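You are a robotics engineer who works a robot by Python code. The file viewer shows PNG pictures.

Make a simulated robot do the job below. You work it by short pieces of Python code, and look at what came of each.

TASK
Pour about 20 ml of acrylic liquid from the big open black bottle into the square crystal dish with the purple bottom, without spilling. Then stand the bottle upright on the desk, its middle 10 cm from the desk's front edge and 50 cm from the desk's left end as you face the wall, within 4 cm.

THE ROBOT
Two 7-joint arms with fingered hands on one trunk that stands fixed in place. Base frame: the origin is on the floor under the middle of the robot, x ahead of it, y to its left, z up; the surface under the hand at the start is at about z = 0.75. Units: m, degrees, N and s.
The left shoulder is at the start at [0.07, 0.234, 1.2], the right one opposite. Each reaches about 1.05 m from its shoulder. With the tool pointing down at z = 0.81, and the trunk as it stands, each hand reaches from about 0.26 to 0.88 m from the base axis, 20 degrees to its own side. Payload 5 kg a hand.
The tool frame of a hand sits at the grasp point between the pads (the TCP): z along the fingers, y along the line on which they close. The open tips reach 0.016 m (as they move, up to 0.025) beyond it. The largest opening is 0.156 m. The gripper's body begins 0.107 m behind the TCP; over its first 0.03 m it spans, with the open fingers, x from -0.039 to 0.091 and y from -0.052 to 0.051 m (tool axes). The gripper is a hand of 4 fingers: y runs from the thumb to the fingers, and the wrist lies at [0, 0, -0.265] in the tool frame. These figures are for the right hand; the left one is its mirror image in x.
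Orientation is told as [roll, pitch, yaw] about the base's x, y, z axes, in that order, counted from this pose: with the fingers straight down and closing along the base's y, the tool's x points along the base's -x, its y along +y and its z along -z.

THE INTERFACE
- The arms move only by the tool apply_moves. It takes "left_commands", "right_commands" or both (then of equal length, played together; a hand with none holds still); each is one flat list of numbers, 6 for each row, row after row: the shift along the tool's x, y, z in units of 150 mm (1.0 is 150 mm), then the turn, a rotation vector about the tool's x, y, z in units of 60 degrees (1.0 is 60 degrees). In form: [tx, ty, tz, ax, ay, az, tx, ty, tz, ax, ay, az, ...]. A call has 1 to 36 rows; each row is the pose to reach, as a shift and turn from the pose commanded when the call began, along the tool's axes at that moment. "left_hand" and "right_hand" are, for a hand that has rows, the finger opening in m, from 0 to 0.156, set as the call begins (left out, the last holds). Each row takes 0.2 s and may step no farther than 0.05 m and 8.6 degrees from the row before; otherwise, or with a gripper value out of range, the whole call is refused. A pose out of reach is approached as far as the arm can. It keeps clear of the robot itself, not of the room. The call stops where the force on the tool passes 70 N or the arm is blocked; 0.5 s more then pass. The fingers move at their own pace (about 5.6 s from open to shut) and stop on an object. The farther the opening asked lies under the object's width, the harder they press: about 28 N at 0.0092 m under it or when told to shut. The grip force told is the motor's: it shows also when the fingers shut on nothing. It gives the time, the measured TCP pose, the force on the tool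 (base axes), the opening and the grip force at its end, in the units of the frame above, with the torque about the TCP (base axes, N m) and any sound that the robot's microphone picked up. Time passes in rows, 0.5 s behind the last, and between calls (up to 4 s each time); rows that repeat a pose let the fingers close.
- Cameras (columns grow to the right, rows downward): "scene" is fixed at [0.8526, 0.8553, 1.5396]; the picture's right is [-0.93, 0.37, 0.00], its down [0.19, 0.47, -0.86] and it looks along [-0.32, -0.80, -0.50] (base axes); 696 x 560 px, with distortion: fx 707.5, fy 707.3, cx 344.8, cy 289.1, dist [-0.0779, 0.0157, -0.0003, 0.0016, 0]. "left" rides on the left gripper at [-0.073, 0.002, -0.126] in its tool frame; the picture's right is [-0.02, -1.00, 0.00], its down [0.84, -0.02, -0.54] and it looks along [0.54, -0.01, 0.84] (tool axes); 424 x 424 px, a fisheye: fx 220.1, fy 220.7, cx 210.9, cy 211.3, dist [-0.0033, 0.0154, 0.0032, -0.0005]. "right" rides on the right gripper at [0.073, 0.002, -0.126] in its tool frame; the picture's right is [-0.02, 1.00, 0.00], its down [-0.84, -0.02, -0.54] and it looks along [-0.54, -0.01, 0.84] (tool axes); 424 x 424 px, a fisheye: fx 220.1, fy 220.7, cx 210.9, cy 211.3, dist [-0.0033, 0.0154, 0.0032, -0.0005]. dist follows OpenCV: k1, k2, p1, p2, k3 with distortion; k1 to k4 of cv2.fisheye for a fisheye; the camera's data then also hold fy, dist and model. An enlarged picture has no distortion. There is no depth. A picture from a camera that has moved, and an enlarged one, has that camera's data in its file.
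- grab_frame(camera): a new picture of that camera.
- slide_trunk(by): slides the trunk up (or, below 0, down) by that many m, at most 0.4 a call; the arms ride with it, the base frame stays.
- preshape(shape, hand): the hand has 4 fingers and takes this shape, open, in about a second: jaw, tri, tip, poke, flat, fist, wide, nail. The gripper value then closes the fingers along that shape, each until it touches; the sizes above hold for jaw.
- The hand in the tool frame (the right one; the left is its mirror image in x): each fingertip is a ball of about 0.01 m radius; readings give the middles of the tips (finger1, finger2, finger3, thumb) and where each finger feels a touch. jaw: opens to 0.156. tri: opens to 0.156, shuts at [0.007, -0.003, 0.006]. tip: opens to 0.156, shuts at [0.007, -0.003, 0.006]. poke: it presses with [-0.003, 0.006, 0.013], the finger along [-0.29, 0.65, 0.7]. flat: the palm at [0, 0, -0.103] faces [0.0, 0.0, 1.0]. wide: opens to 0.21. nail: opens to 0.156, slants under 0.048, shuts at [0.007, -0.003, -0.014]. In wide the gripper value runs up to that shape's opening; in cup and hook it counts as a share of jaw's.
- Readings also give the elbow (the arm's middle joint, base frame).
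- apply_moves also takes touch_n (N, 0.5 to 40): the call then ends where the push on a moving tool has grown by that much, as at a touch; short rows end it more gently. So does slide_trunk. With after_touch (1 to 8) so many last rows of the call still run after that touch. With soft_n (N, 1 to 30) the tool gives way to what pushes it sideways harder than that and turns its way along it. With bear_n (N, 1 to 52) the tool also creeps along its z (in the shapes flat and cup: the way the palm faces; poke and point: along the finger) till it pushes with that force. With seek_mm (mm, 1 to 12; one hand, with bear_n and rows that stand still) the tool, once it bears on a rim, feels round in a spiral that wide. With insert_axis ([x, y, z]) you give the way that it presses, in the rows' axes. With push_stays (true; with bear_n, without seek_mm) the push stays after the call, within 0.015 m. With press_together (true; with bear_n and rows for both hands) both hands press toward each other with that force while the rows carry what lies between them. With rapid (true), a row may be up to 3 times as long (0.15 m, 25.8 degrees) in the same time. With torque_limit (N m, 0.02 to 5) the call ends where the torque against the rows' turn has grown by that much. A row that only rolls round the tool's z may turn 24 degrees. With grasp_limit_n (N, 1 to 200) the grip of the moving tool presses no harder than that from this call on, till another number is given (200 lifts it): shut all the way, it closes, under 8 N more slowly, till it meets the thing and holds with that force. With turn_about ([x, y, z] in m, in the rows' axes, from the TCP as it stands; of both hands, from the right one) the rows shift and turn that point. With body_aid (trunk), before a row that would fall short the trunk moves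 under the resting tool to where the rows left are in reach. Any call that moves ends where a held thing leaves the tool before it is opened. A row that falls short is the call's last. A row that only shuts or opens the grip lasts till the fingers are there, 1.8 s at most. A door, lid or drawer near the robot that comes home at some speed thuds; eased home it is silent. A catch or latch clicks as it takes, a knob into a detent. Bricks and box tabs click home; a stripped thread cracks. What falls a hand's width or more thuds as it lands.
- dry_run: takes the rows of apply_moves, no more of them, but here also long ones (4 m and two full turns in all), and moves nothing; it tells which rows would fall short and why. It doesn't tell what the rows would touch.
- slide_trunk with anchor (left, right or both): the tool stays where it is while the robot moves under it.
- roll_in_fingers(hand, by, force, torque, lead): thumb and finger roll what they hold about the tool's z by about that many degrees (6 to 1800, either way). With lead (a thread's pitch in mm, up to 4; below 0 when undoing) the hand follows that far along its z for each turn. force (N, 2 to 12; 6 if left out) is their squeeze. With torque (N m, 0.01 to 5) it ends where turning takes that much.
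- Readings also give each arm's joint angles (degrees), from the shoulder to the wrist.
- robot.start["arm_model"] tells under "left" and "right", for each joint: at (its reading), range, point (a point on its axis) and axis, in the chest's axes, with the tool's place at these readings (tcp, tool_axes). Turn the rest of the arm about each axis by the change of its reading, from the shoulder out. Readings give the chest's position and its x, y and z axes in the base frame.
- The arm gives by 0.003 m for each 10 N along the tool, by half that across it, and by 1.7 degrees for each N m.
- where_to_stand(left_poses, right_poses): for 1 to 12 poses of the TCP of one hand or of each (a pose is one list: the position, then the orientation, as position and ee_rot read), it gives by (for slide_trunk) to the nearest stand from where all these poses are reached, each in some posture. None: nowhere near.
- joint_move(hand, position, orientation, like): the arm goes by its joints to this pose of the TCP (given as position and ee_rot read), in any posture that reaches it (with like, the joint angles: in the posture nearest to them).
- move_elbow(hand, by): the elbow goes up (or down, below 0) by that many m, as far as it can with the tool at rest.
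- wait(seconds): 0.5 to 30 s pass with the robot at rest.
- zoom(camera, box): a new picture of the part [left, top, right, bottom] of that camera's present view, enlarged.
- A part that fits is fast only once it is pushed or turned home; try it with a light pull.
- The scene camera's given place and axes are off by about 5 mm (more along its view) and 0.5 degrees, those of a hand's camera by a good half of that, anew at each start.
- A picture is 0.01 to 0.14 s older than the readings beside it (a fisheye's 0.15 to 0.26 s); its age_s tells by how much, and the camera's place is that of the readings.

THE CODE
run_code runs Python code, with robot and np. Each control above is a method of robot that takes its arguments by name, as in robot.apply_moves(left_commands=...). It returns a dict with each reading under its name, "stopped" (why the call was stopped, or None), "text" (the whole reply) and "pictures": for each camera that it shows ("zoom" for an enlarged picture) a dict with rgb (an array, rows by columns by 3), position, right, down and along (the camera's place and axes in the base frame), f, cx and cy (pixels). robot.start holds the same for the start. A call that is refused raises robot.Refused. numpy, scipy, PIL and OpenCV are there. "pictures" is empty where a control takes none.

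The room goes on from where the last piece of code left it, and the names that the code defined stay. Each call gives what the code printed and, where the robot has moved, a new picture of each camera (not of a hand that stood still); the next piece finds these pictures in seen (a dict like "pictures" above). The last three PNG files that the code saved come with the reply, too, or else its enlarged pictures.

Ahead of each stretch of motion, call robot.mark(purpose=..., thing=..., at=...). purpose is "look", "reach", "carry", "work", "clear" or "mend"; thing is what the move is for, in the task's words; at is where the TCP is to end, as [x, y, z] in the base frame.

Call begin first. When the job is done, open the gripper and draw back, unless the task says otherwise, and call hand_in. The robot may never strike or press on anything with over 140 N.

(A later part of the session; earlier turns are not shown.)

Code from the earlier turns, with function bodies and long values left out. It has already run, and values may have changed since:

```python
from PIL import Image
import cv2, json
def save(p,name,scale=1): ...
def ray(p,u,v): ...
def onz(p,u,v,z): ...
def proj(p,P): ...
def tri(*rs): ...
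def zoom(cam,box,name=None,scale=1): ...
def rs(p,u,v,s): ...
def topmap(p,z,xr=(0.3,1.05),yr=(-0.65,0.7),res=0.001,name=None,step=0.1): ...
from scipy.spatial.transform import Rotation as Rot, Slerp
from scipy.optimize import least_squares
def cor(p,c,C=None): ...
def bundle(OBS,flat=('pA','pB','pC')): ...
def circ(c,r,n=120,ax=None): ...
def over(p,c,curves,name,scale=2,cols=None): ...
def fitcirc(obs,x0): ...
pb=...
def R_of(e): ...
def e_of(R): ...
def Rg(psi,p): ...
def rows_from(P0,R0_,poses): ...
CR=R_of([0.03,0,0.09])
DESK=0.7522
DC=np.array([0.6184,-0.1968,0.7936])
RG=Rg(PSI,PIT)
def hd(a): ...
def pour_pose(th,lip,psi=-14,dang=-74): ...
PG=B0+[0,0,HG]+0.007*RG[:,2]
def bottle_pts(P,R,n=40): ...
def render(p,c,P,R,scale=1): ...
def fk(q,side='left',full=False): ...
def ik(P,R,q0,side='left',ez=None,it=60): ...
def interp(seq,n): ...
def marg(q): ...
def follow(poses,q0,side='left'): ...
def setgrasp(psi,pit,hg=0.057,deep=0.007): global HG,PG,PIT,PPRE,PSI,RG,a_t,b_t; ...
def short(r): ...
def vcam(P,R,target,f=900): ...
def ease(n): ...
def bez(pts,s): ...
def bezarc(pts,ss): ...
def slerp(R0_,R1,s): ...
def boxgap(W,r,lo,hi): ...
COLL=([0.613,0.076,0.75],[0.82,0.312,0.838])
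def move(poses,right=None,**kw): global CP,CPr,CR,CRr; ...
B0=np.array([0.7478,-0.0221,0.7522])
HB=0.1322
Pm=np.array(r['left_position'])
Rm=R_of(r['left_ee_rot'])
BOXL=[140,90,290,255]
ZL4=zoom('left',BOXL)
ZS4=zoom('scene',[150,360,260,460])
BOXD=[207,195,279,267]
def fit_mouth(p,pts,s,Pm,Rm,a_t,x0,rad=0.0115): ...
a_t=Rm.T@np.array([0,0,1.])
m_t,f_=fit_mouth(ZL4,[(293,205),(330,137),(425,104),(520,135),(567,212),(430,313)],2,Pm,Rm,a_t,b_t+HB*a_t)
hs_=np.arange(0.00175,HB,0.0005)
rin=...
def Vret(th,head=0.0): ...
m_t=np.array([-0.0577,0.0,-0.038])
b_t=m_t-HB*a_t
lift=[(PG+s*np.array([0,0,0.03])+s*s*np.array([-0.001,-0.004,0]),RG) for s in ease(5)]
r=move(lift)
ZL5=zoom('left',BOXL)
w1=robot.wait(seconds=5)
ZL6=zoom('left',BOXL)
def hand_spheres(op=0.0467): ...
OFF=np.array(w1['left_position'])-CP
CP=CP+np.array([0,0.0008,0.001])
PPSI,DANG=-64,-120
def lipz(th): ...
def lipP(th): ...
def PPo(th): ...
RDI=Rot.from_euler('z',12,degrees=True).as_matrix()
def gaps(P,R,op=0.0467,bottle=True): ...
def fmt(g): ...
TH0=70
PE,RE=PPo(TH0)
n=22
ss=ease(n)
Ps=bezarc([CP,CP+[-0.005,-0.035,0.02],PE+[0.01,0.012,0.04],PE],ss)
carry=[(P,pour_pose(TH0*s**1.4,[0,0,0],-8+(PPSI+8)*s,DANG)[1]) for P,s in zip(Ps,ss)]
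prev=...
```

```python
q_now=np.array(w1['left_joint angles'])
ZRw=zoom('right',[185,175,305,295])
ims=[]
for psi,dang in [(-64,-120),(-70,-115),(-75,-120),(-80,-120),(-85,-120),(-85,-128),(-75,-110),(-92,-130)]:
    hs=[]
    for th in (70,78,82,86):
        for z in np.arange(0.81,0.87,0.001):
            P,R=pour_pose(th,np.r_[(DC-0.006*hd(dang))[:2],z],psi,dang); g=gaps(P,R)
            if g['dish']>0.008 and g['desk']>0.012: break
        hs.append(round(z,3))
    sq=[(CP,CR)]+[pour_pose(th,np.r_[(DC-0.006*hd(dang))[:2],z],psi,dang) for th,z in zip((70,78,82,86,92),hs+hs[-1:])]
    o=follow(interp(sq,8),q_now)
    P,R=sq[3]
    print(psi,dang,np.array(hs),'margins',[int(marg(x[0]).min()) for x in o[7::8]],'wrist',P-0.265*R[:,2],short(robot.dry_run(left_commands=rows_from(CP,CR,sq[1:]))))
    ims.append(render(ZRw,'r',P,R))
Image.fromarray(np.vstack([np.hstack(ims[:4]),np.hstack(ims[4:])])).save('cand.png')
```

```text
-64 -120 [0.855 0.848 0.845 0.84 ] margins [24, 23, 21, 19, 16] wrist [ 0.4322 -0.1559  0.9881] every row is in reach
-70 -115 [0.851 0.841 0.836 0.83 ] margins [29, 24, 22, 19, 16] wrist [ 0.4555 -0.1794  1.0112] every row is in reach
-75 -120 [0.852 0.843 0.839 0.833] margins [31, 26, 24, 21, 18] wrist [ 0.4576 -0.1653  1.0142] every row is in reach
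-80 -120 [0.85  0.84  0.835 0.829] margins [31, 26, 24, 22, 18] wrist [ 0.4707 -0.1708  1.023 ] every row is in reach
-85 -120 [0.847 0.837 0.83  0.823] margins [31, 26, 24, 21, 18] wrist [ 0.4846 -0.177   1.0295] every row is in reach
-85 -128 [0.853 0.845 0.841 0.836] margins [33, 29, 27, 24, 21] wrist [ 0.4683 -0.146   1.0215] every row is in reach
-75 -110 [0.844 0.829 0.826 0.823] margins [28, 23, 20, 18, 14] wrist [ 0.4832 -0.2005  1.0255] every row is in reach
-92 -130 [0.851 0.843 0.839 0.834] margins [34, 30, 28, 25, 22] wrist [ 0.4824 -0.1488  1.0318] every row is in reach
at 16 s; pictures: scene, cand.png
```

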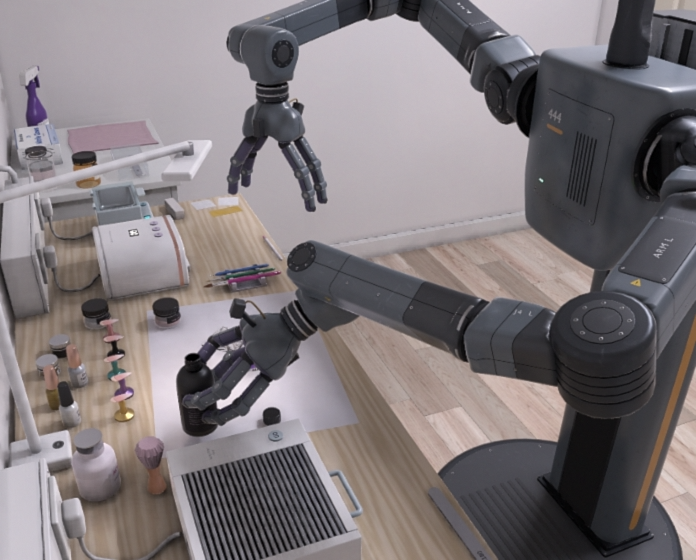

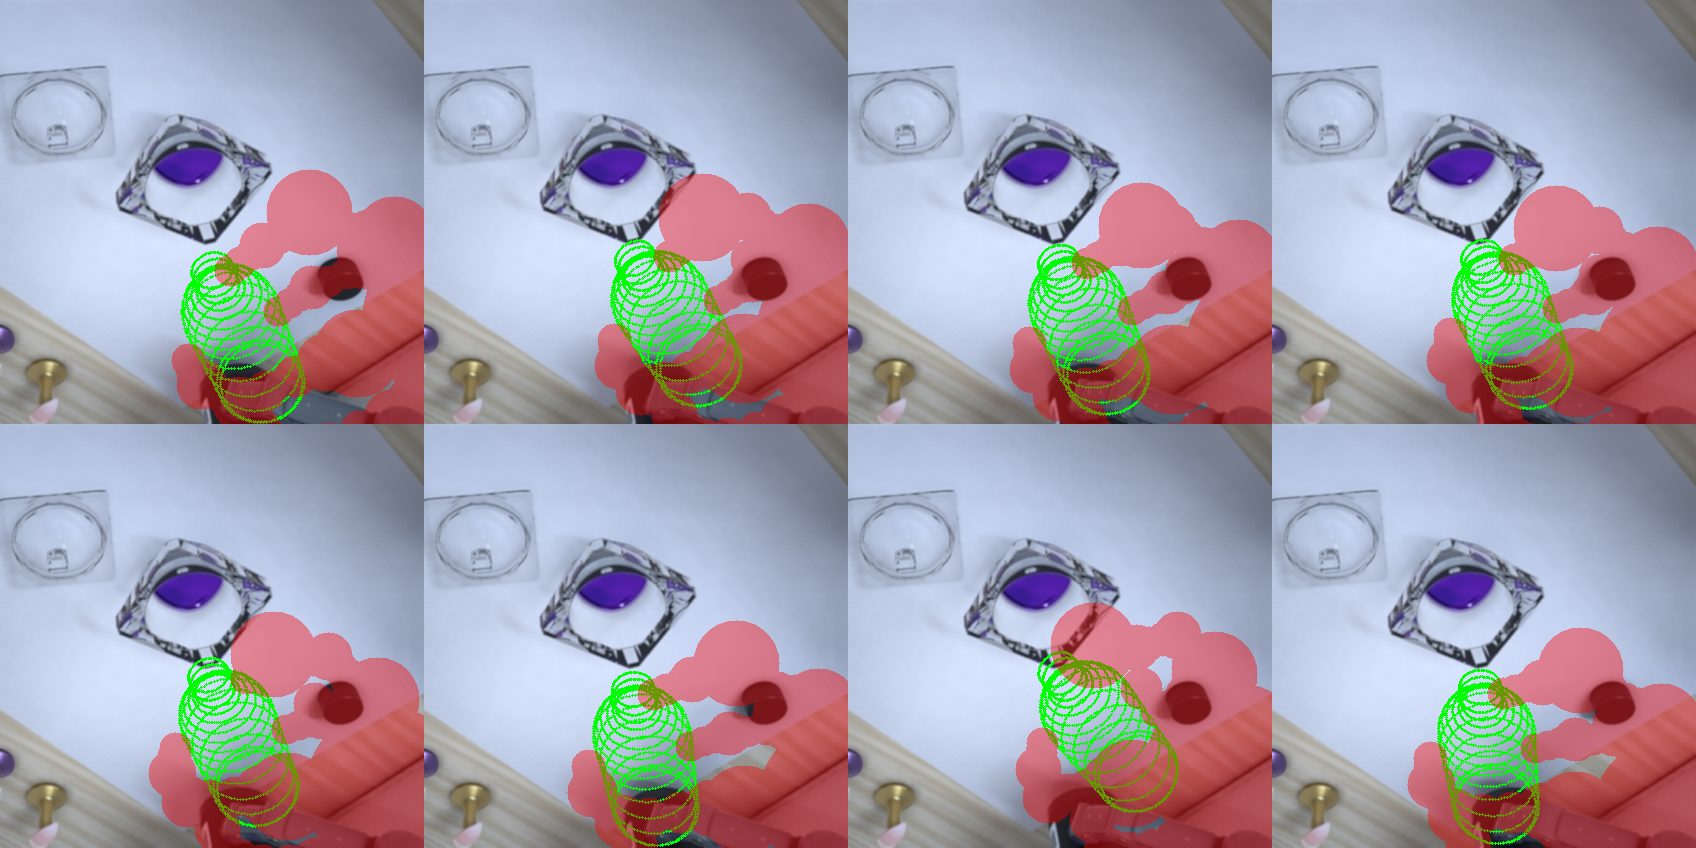

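```python
PPSI,DANG=-83,-118
def lipz(th): return np.interp(th,[0,60,70,78,82,86,90,100],[0.914,0.860,0.847,0.836,0.830,0.825,0.822,0.820])
TH0=70; PE,RE=PPo(TH0); n=25; ss=ease(n)
Ps=bezarc([CP,CP+[-0.005,-0.035,0.02],PE+[0.012,0.016,0.03],PE],ss)
carry=[(P,pour_pose(TH0*s**1.4,[0,0,0],-8+(PPSI+8)*s,DANG)[1]) for P,s in zip(Ps,ss)]
G=[gaps(P,R) for P,R in carry+[PPo(t) for t in (76,80,85,90)]]
mn={k:min(g[k] for g in G) for k in G[0]}; print(fmt(mn))
st=max(np.degrees(Rot.from_matrix(a[1].T@b[1]).magnitude()) for a,b in zip(carry[:-1],carry[1:])); print('step',st)
dr=short(robot.dry_run(left_commands=rows_from(CP,CR,carry+[PPo(t) for t in (76,80,85,90,95)]))); print(dr)
if min(mn.values())>0.007 and st<8.5 and 'every row' in dr:
    robot.mark(purpose='carry',thing='big open black bottle, to the square crystal dish',at=[float(v) for v in PE])
    r=move(carry,grasp_limit_n=18); print(r['text']); print('cmd',CP,e_of(CR))
```

```text
desk 0.029 coll 0.026 dish 0.009 cap 0.042 handle 0.133
step 6.444028401063262
every row is in reach
clock: 21.4
left_position: [0.6525, -0.1313, 0.8362]
left_ee_rot: [33.0, 9.5, -98.5]
left_force: [0.4, -0.1, -1.6]
left_ft_torque: [-0.02, 0.0, -0.03]
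left_opening: 0.0461
left_grasp_force: 17.7
left_shape: jaw
left_fingertips: [[-0.0223, 0.0315, 0.0066], [0.0218, 0.0322, 0.0058], [0.0219, -0.0321, 0.0062], [-0.0222, -0.0321, 0.0054]]
left_touch: [[-0.0205, 0.0259, 0.0043], [0.0211, 0.0249, 0.0076], [0.0215, -0.0251, 0.0069], [-0.0219, -0.0248, 0.0049]]
left_joint angles: [96.1, 5.2, -110.6, 82.3, -117.3, 69.1, -104.1]
left_elbow: [0.4231, 0.2342, 1.2263]
right_position: [0.5048, -0.3693, 1.0097]
right_ee_rot: [0.2, -0.2, 40.2]
right_force: [0.0, 0.1, 0.0]
right_ft_torque: [0.01, 0.02, -0.01]
right_opening: 0.1558
right_grasp_force: 0.1
right_shape: jaw
right_fingertips: [[0.0215, 0.0867, 0.0063], [-0.0225, 0.087, 0.0061], [-0.0221, -0.087, 0.0062], [0.0219, -0.0877, 0.0056]]
right_joint angles: [-9.5, 114.2, 7.1, 109.1, -68.1, 79.4, 70.4]
right_elbow: [0.1265, -0.5525, 1.337]
left joints allow a turn about the tool's z of: [70.0, -300.0]
trunk travel left (down, up): [-0.586, 0.354]
chest position: [0.0002, 0.0004, 1.1979]
chest axes: [[1.0, 0.0, -0.0003], [0.0, 1.0, 0.0003], [0.0003, -0.0003, 1.0]]
cmd [ 0.6527 -0.13    0.8348] [ 33.1556   9.3362 -98.6071]
at 22 s; pictures: scene, left
```

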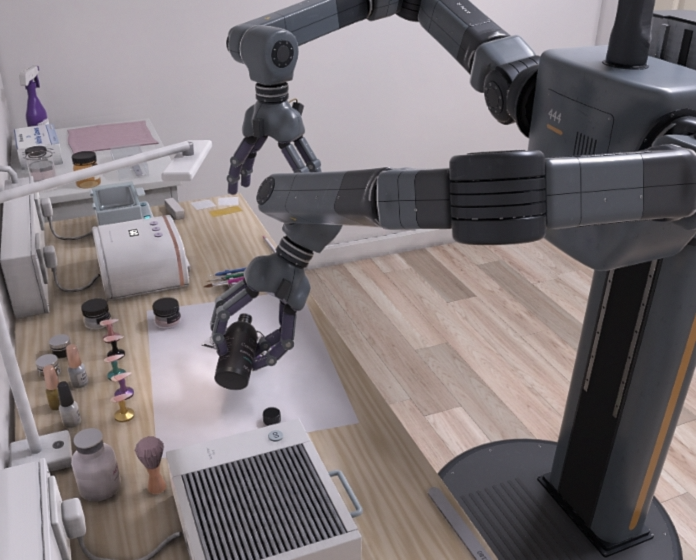

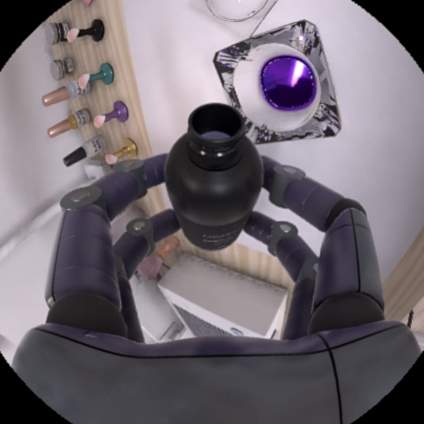

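```python
Pm=np.array(r['left_position']);Rm=R_of(r['left_ee_rot'])
def state(r):
    Pm=np.array(r['left_position']);Rm=R_of(r['left_ee_rot'])
    a=Rm@a_t; m=Pm+Rm@m_t; dn=np.array([0,0,-1.])+a*a[2]; dn/=np.linalg.norm(dn); return a,m,m+0.0105*dn
a,m,lip=state(r); print('tilt',np.degrees(np.arccos(a[2])),'lip',lip,'rel',lip-DC)
cv=[circ(m,0.0115,50,a),circ(DC,0.03,60),circ(pb[0][:3],0.023,60),np.array([[lip[0],lip[1],z] for z in np.arange(0.763,lip[2],0.003)])]
BOXP=[180,20,345,180]
ZL7=zoom('left',BOXP); over(ZL7,'l',cv,'o1.png',2.4)
BOXW=[195,195,295,300]
ZR7=zoom('right',BOXW); over(ZR7,'r',cv,'o2.png',2.4)
BOXM=[180,92,255,167]
ZL8=zoom('left',BOXM); ZD1=zoom('right',BOXD)
Image.fromarray(np.hstack([ZL8['rgb'],ZD1['rgb']]).astype(np.uint8)).resize((1400,700),Image.LANCZOS).save('o3.png')
```

```text
tilt 70.10375039512284 lip [ 0.6212 -0.1929  0.8482] rel [0.0028 0.0039 0.0546]
at 22 s; pictures: o1.png, o2.png, o3.png
```

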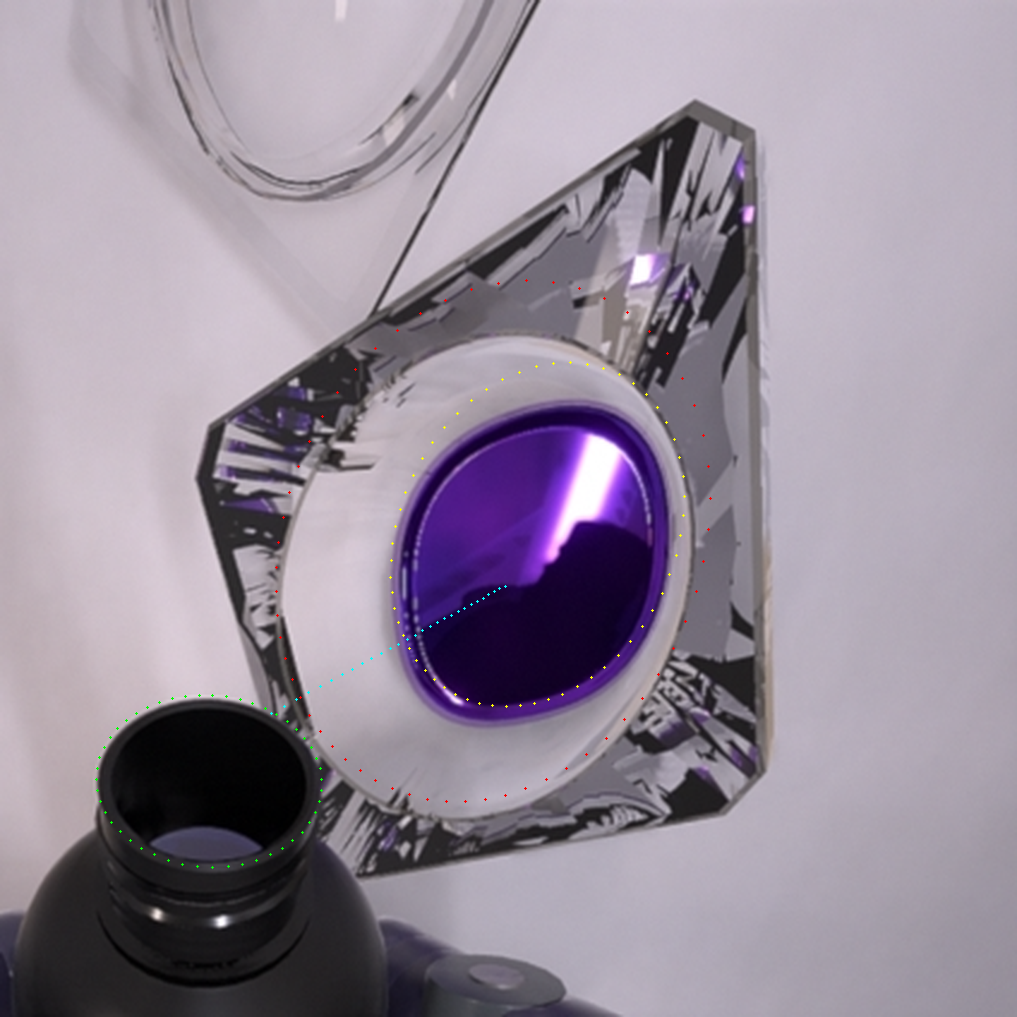

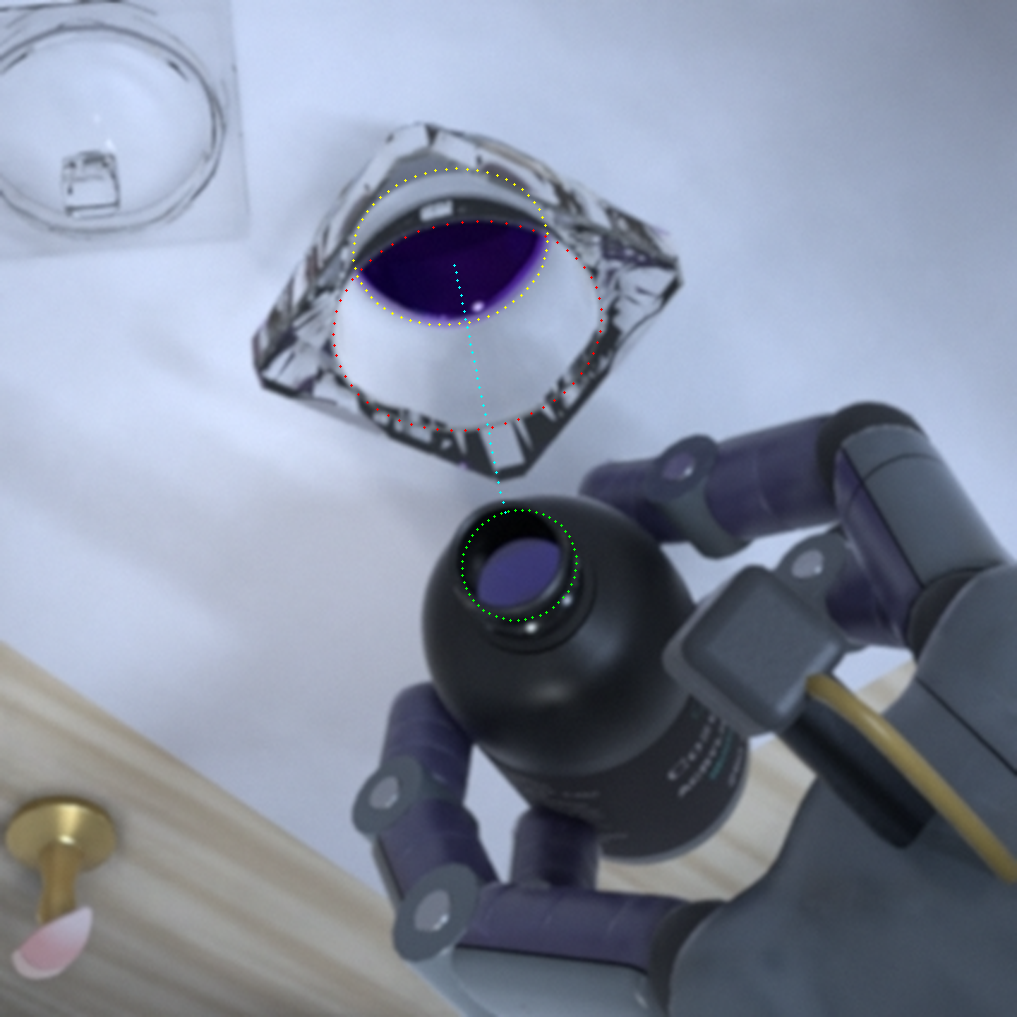

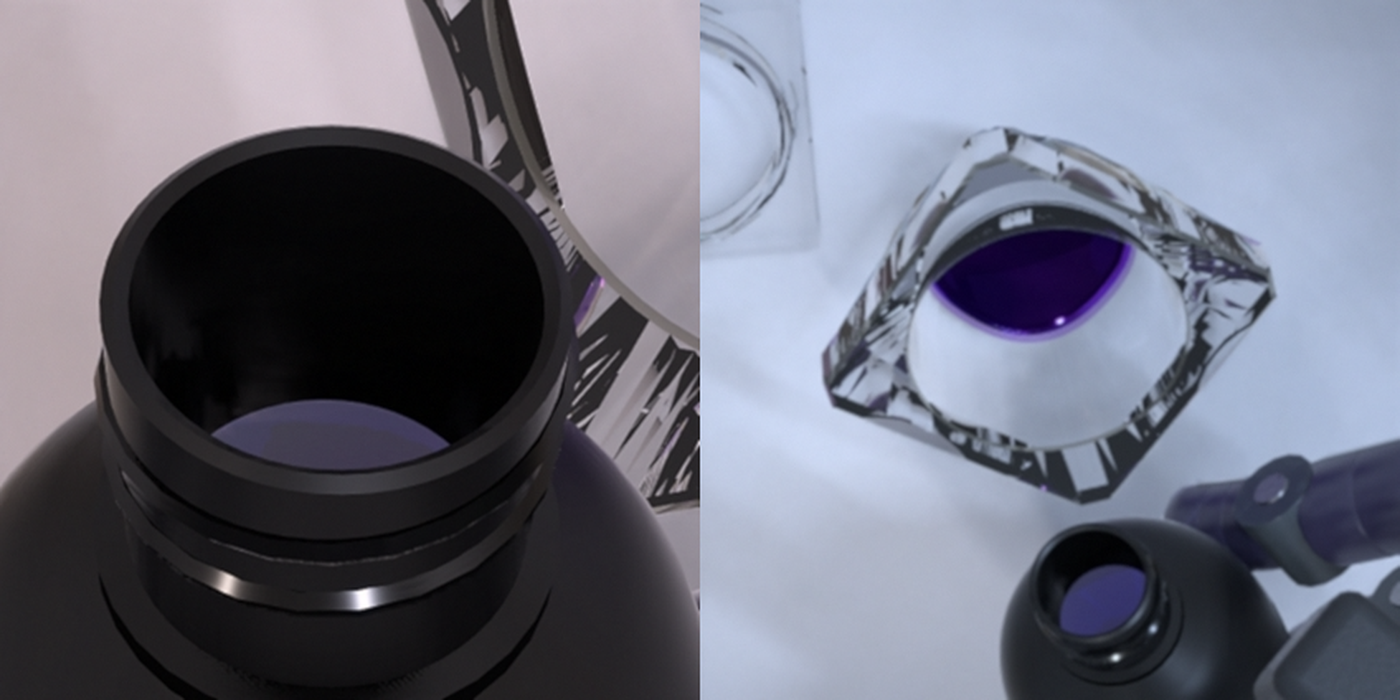

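```python
rimL=[(281,590),(289,530),(380,398),(450,350),(520,336),(590,352),(660,420),(692,530),(680,620),(640,705),(560,793),(470,820),(400,808),(330,752),(295,680)]
botL=[(398,570),(412,490),(470,425),(560,400),(630,418),(668,490),(668,580),(630,665),(570,713),(500,727),(440,705),(405,645)]
def fit_dish(p,c,s,rimp,x0=DC,rad=0.0299):
    def res(x):
        return np.array([np.hypot(*(onz(cor(p,c),(u+.5)/s-.5,(v+.5)/s-.5,x[2])[:2]-x[:2]))-rad for u,v in rimp])*1000
    o=least_squares(res,x0); return o.x,o.fun
dl,f_=fit_dish(ZL7,'l',2.4,rimL); print(dl,dl-DC,f_)
for rad in (0.0215,0.022,0.0225,0.023):
    bl,f_=fit_dish(ZL7,'l',2.4,botL,pb[0][:3],rad); print(rad,bl,bl-dl,f_.std())
print('lip-dish (left cam): along %.4f across %.4f up %.4f'%((lip-dl)@hd(DANG),(lip-dl)@hd(DANG+90),(lip-dl)[2]))
mt=tri(rs(cor(ZL7,'l'),209,783,2.4),rs(cor(ZR7,'r'),515,560,2.4)); print(mt,m)
print(tri(rs(cor(ZL7,'l'),722,120,2.4),rs(cor(ZR7,'r'),420,155,2.4)),tri(rs(cor(ZL7,'l'),206,452,2.4),rs(cor(ZR7,'r'),262,378,2.4)),tri(rs(cor(ZL7,'l'),742,790,2.4),rs(cor(ZR7,'r'),678,278,2.4)),sep='\n')
```

```text
[ 0.62   -0.1926  0.7894] [ 0.0016  0.0042 -0.0042] [ 0.4325  0.9285 -0.4484 -0.0372  0.032   0.0748 -0.0781 -0.0357 -0.2026 -0.397   0.725   0.3466 -0.0443 -0.6566 -0.7431]
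0.0215 [ 0.6159 -0.1944  0.7728] [-0.0042 -0.0018 -0.0166] 0.6171806146525598
0.022 [ 0.6168 -0.1941  0.7692] [-0.0032 -0.0015 -0.0203] 0.6315336524079463
0.0225 [ 0.6178 -0.1937  0.7655] [-0.0022 -0.0011 -0.024 ] 0.6458866897996127
0.023 [ 0.6188 -0.1934  0.7618] [-0.0012 -0.0008 -0.0277] 0.6602397274135499
lip-dish (left cam): along -0.0003 across 0.0012 up 0.0588
(array([ 0.6247, -0.1883,  0.8551]), [0.0002816118238969526, 0.00028161182389692326]) [ 0.6228 -0.1897  0.8581]
(array([ 0.5935, -0.2337,  0.7871]), [0.0002610330588427174, 0.0002610330588428228])
(array([ 0.6618, -0.2197,  0.7871]), [0.0002038090963434803, 0.0002038090963433525])
(array([ 0.5802, -0.1664,  0.7884]), [0.0005859128583359564, 0.0005859128583359316])
at 22 s; pictures: none, as the robot has not moved
```

```python
def lipP(th):
    k=np.clip((th-70)/6,0,1)
    return np.r_[(DC-(0.006+0.003*k)*hd(DANG)-0.001*k*hd(DANG+90))[:2],lipz(th)]
TH=70.0; HIST=[]
def look(name='o1.png',tag=None):
    a=zoom('right',[205,200,281,276]); b=zoom('left',BOXP); c=zoom('left',BOXM)
    HIST.append((TH,a,b,c,tag))
    im=np.hstack([a['rgb'],b['rgb'],c['rgb']]).astype(np.uint8)
    if name: Image.fromarray(im).resize((1908,636),Image.LANCZOS).save(name)
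    return a,b,c
def tilt(to,n):
    global TH
    r=move([PPo(TH+s*(to-TH)) for s in ease(n)]); TH=to
    a,m,lip=state(r); print('t',r['clock'],r['stopped'],'tilt %.2f'%np.degrees(np.arccos(a[2])),'lip',lip-DC,'F',r['left_force'],r['left_opening'],r.get('sound'))
    return r
robot.mark(purpose='work',thing='pour acrylic liquid into the square crystal dish',at=[float(v) for v in PPo(83)[0]])
r=tilt(76,5)
import time; t0=time.time(); look(); print(time.time()-t0)
```

```text
t 23.7 None tilt 75.75 lip [0.0032 0.0087 0.0442] F [-0.5, 1.0, -2.1] 0.0461 None
8.613662481307983
at 24 s; pictures: scene, left, o1.png
```

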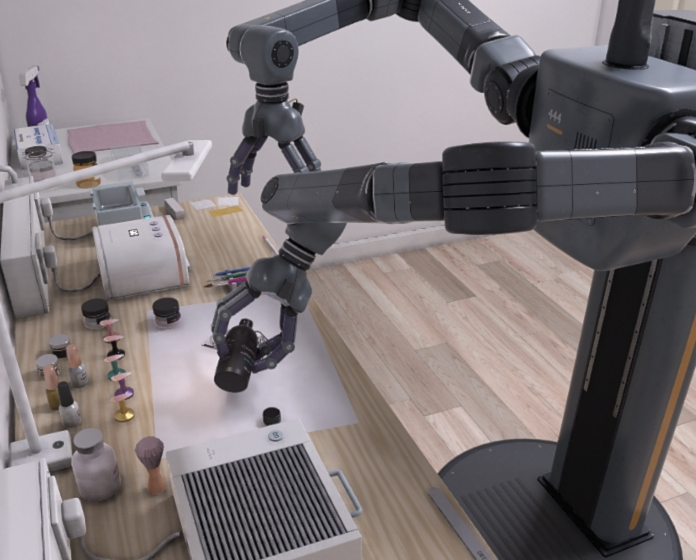

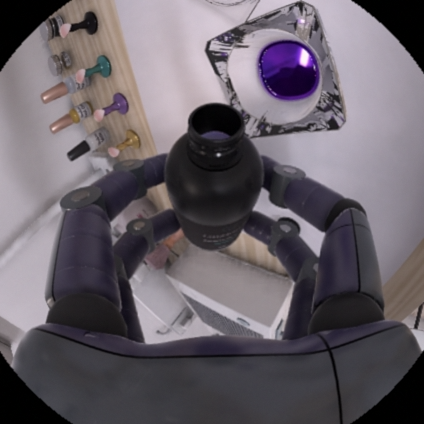

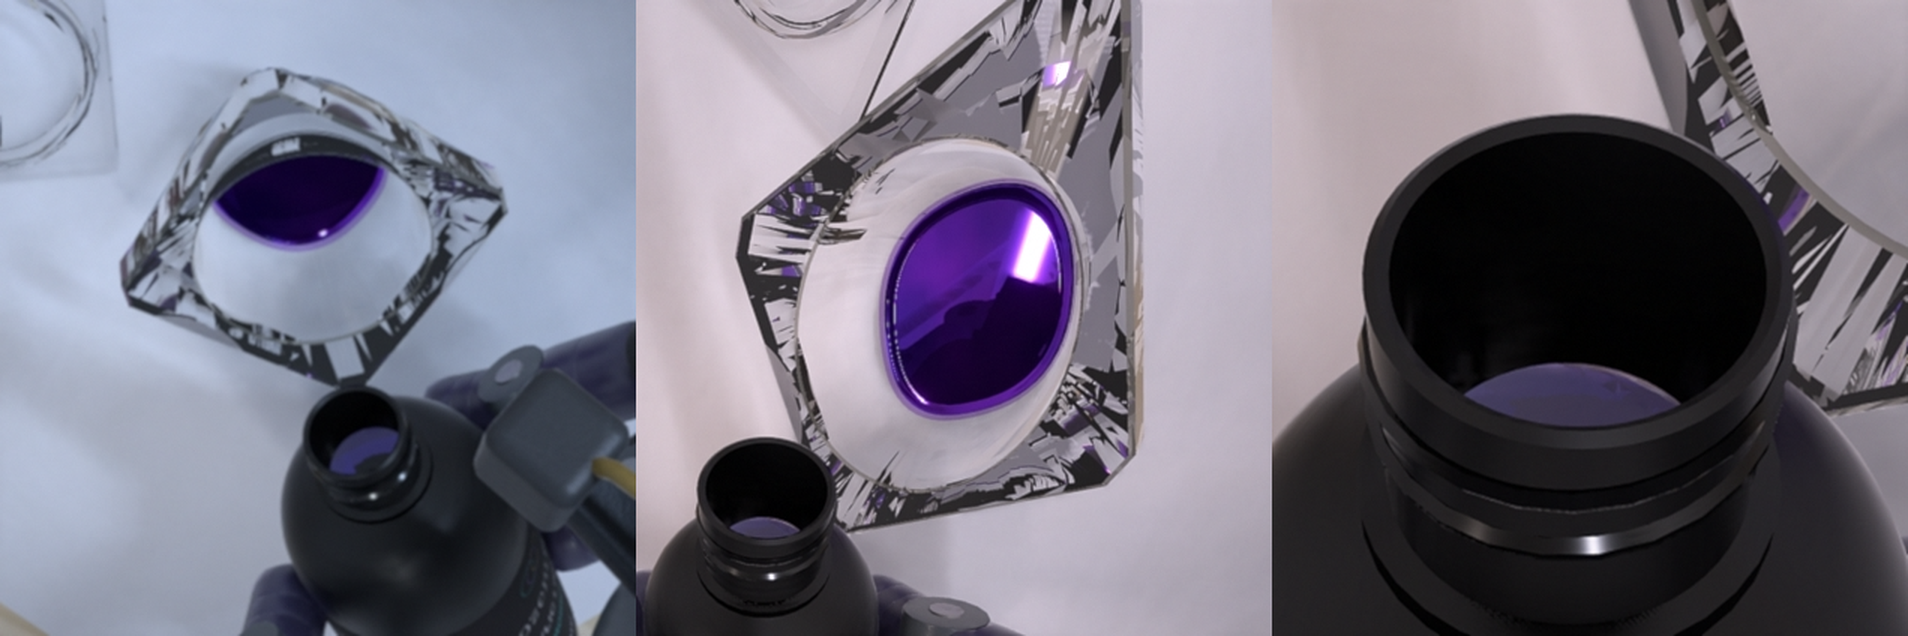

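```python
BOXP=[180,10,345,170]
r=tilt(79.5,4); look();
```

```text
t 25.5 None tilt 79.37 lip [0.0044 0.008  0.0404] F [-0.7, -0.1, -1.6] 0.0461 None
at 26 s; pictures: scene, left, o1.png
```

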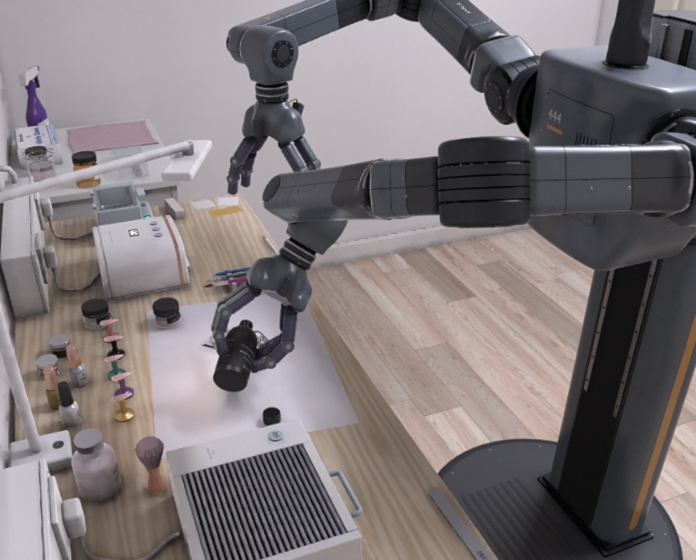

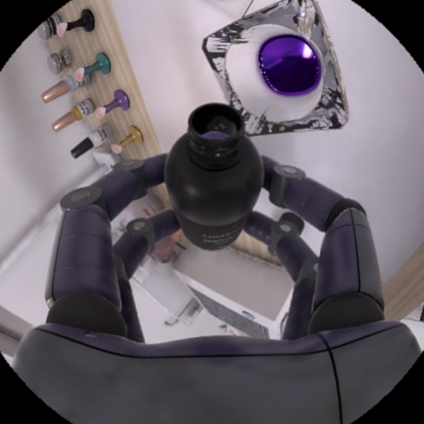

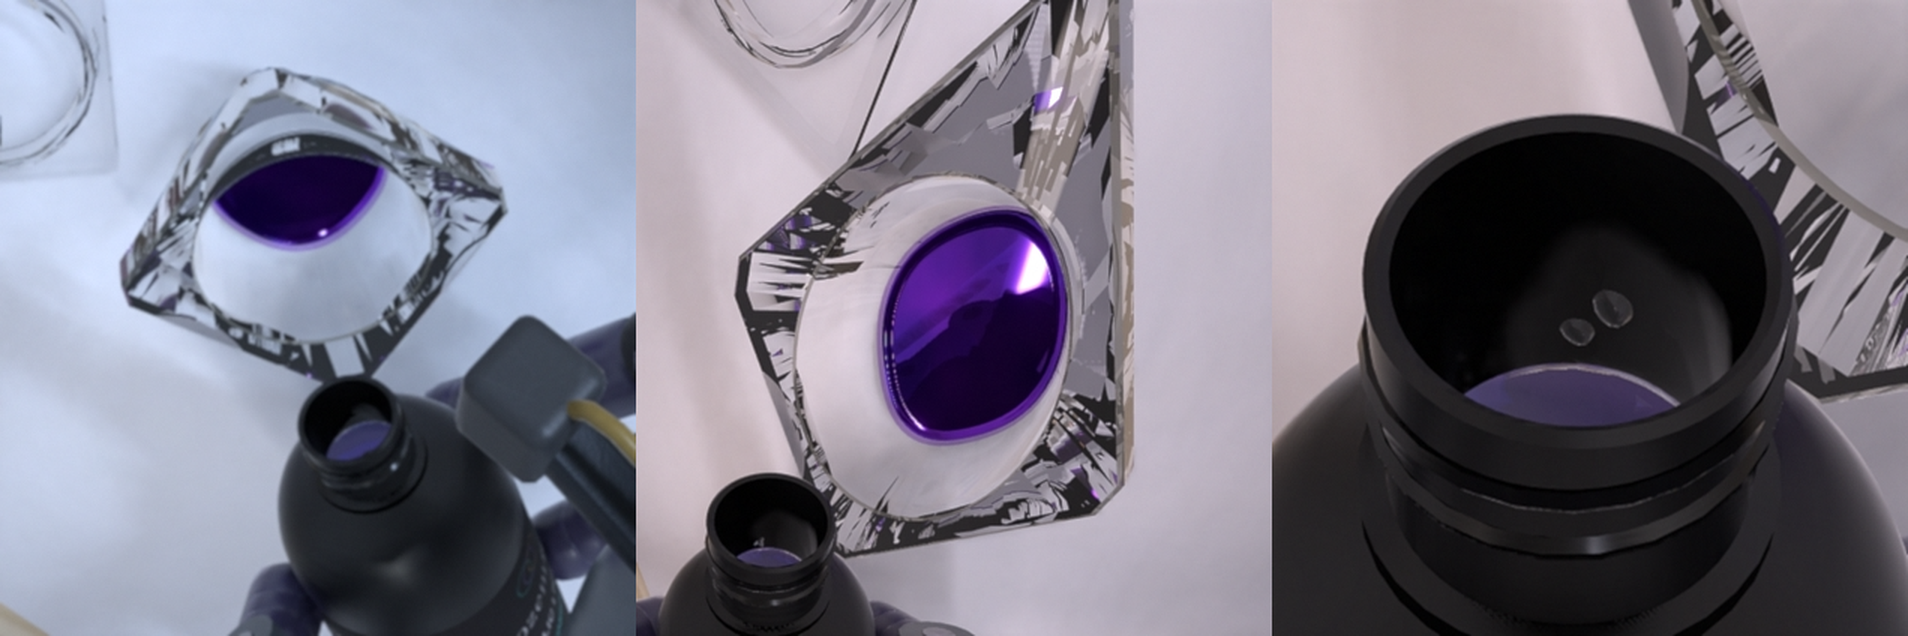

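```python
def gam(p,g=0.45):
    q=dict(p); q['rgb']=(255*(np.asarray(p['rgb'])/255.)**g).astype(np.uint8); return q
def neck_curves(r,levels,rad=0.0101):
    a,m,lip=state(r); dn=np.array([0,0,-1.])+a*a[2]; dn/=np.linalg.norm(dn); sd=np.cross(a,dn); zl=(m+rad*dn)[2]; out=[]
    for lv in levels:
        pts=[]
        for ph in np.radians(np.arange(-100,100,2)):
            Q=m+rad*(np.cos(ph)*dn+np.sin(ph)*sd); t=(Q[2]-(zl+lv))/a[2]
            if 0<=t<0.022: pts.append(Q-t*a)
        if pts: out.append(np.array(pts))
    return out+[circ(m,rad,60,a),circ(m-0.02*a,rad,60,a)]
c=zoom('left',BOXM)
i1=over(gam(c),'l',[],None,2); i2=over(gam(c),'l',neck_curves(r,[-0.001,-0.002,0.0]),None,2)
Image.fromarray(np.hstack([i1,i2])).save('o1.png')
print([(h,round(Vret(79.4,h/1000),1)) for h in (0,-0.5,-1,-1.5,-2)])
```

```text
[(0, np.float64(153.6)), (-0.5, np.float64(150.6)), (-1, np.float64(147.6)), (-1.5, np.float64(144.6)), (-2, np.float64(141.6))]
at 26 s; pictures: o1.png
```

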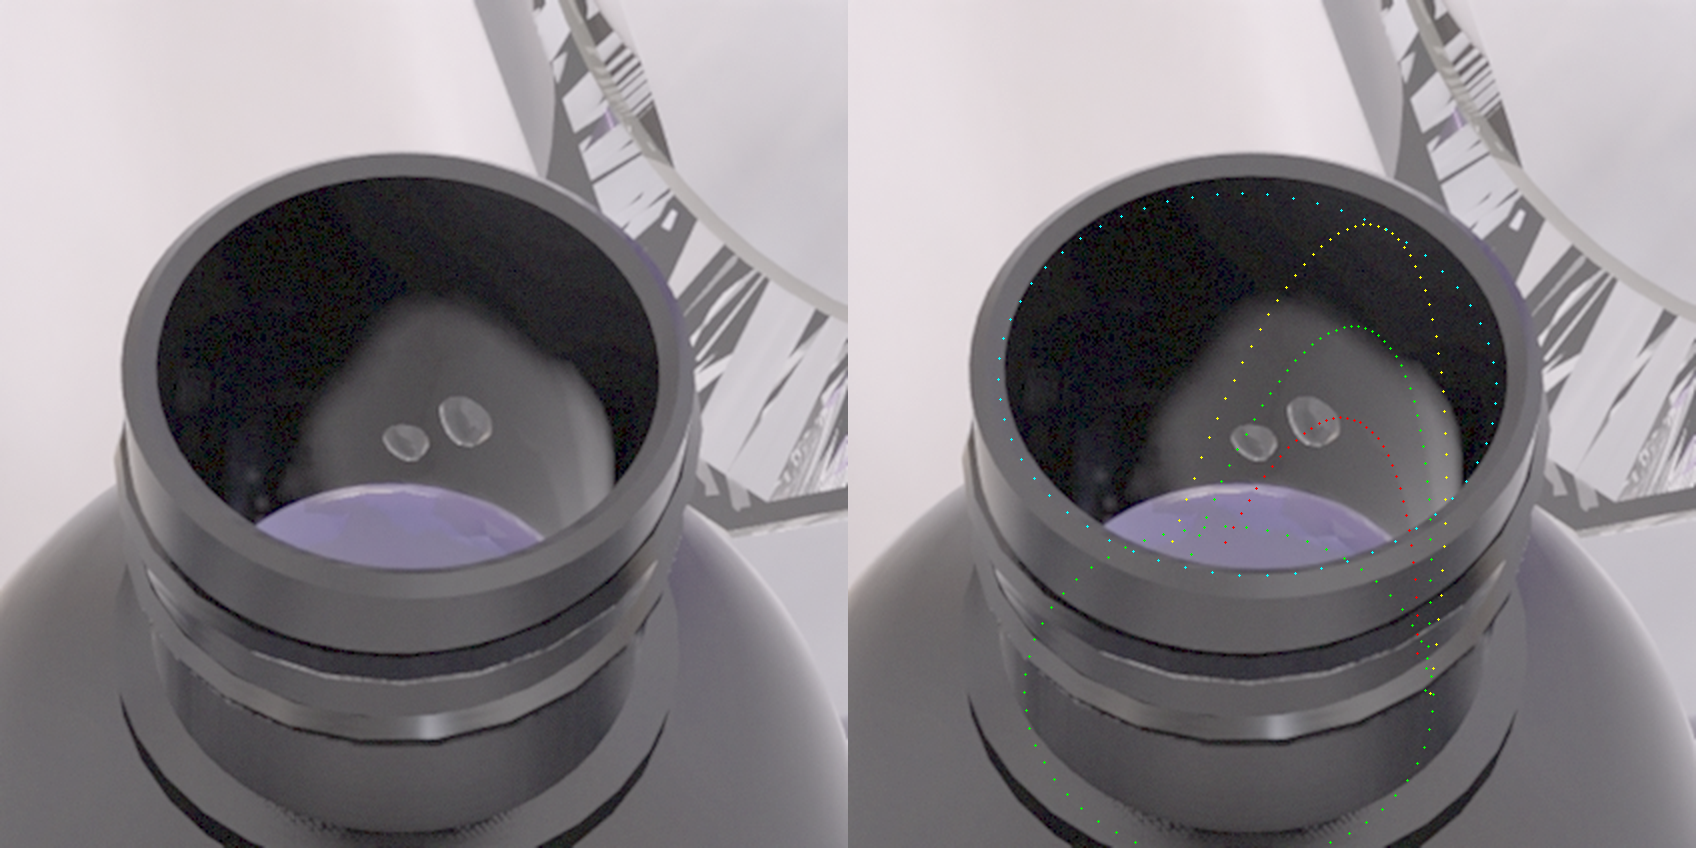

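```python
def enh(ps,g=0.4):
    x=np.mean([np.asarray(p['rgb'],float) for p in ps],0); x=cv2.GaussianBlur(x,(0,0),1.0)
    q=dict(ps[0]); q['rgb']=(255*np.clip(x/70.,0,1)**0.5).astype(np.uint8); return q
cs=[c,HIST[1][3]]+[zoom('left',BOXM) for _ in range(2)]
ims=[over(enh([ZL8]),'l',[],None,2),over(enh([HIST[0][3]]),'l',[],None,2),over(enh(cs),'l',[],None,2),over(enh(cs),'l',neck_curves(r,[0.001,0.002,0.003])[:3],None,2)]
ims=[i[130:620,100:720] for i in ims]
Image.fromarray(np.vstack([np.hstack(ims[:2]),np.hstack(ims[2:])])).save('o1.png')
zr=[zoom('right',[225,230,270,275]) for _ in range(2)]
Image.fromarray(np.hstack([over(enh([HIST[0][1]]),'r',[],None,5)[1150:1750,900:1500],over(enh([HIST[1][1]]),'r',[],None,5)[1150:1750,900:1500],cv2.resize(enh(zr)['rgb'],(600,600))])).save('o2.png')
a_=zoom('right',[205,200,281,276])
Image.fromarray(np.hstack([over(p,'r',[],None,3)[240:740,340:920] for p in (HIST[0][1],HIST[1][1],a_)])).save('o3.png')
```

```text
at 26 s; pictures: o1.png, o2.png, o3.png
```

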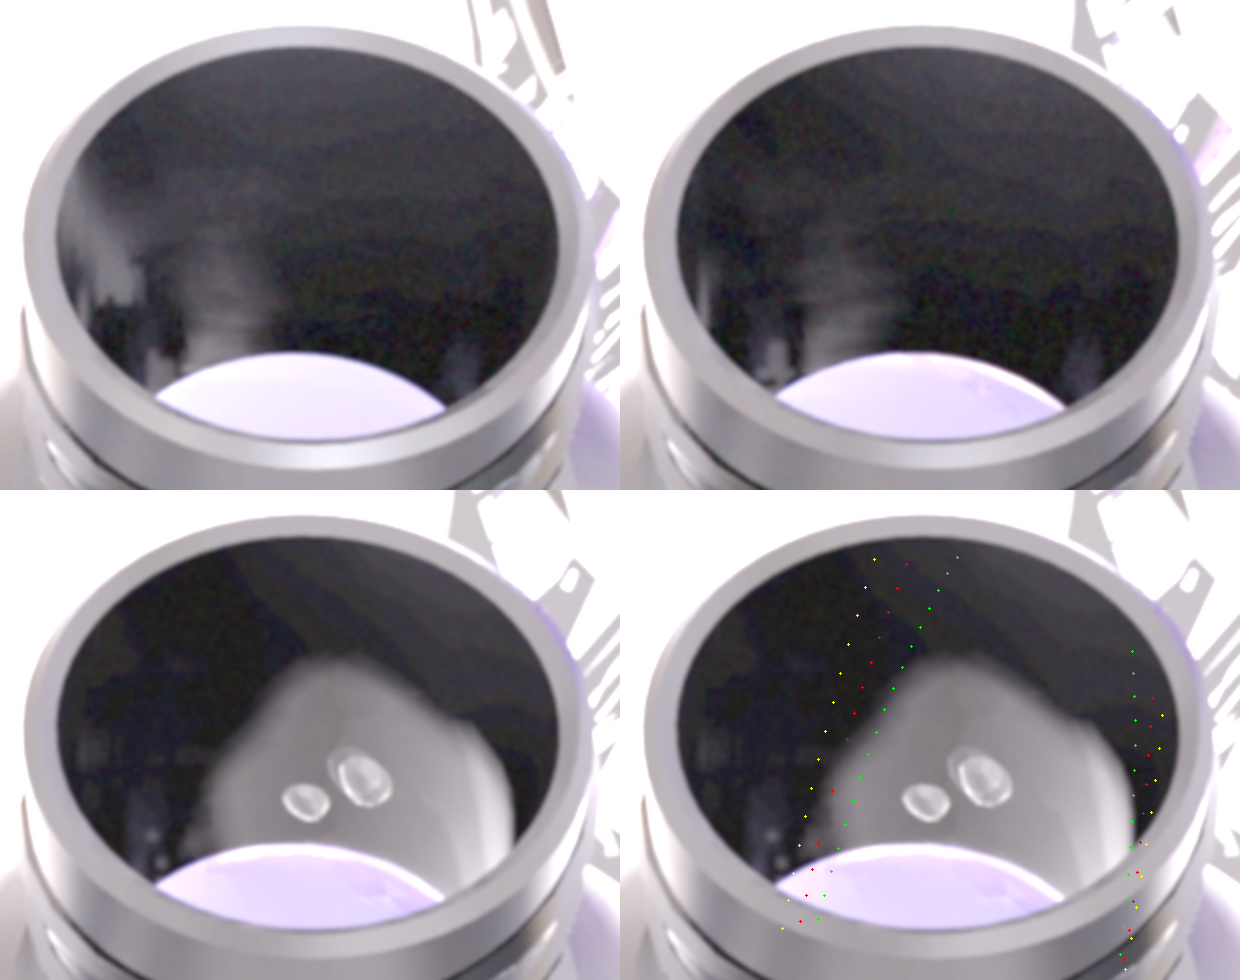

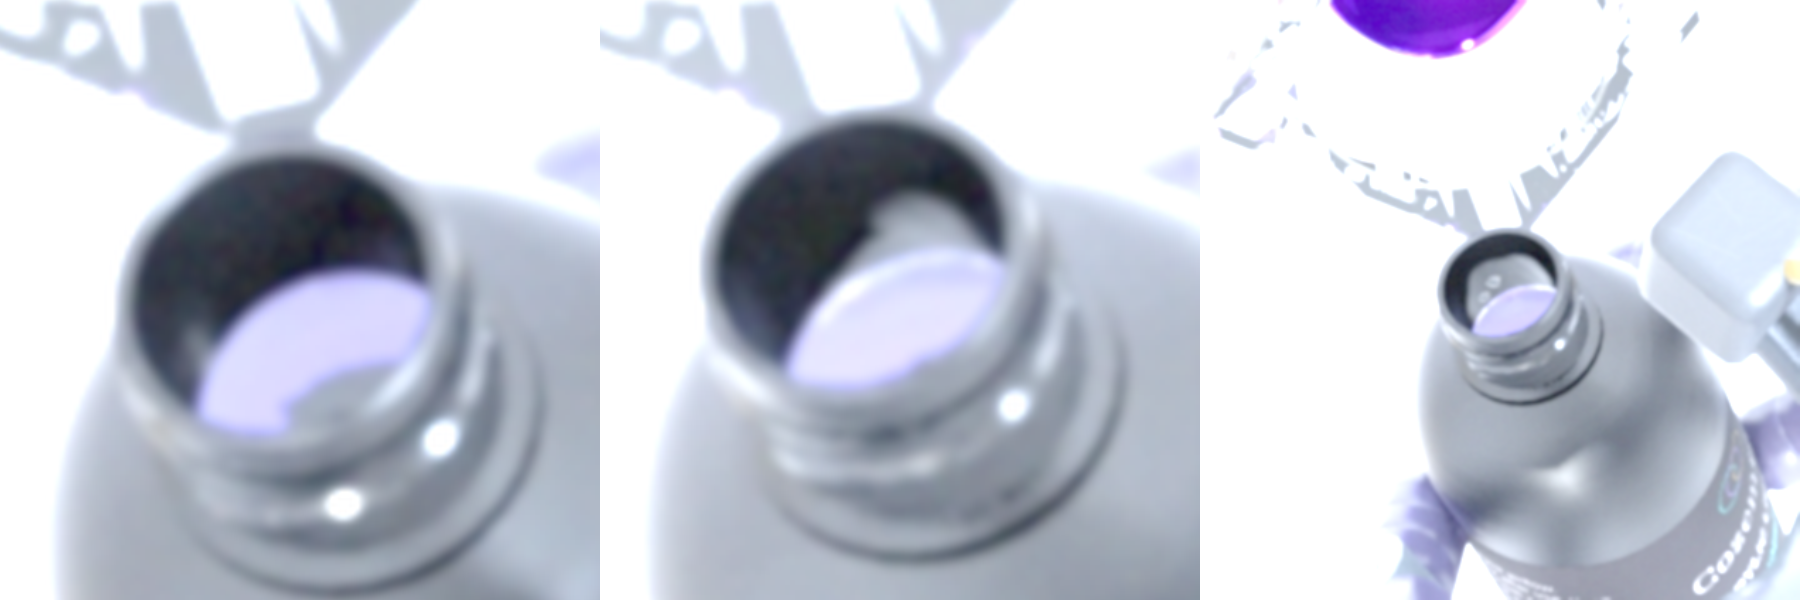

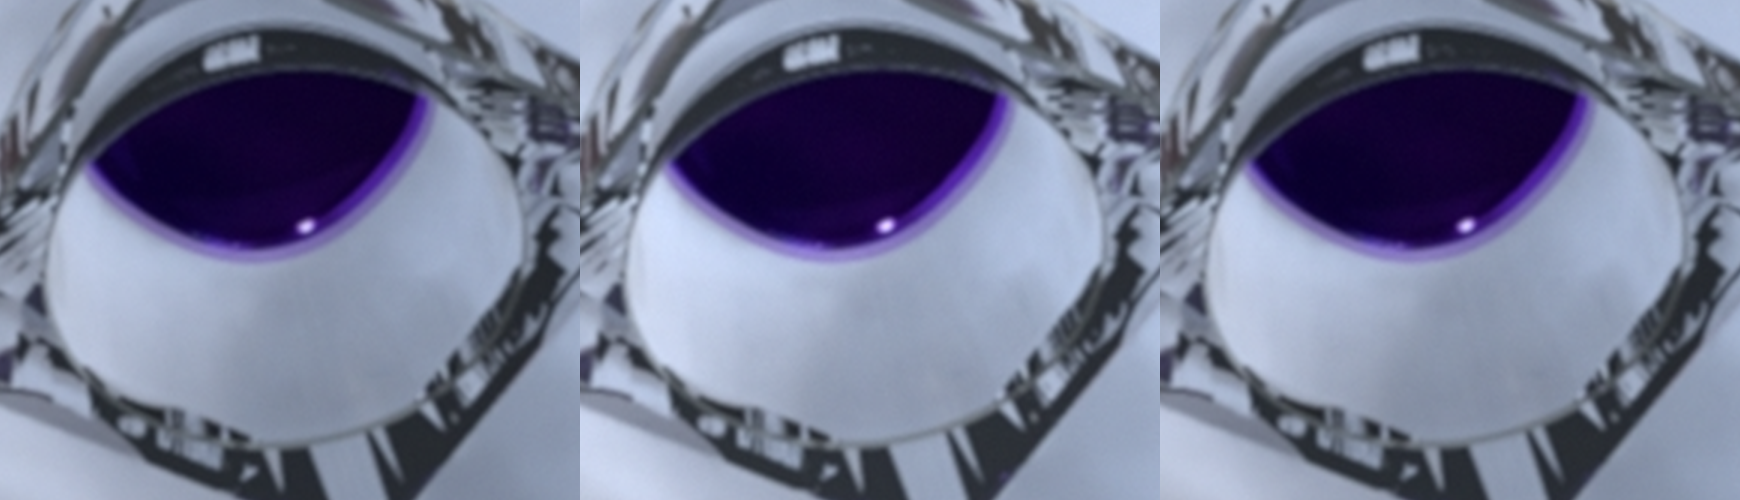

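```python
r=tilt(81.3,3); look();
g=robot.grab_frame(camera='right'); print(g['text'][:200])
```

```text
t 26.8 None tilt 81.04 lip [0.0029 0.0078 0.0384] F [0.3, 0.5, -1.7] 0.0461 None
taken
at 28 s; pictures: scene, o1.png
```

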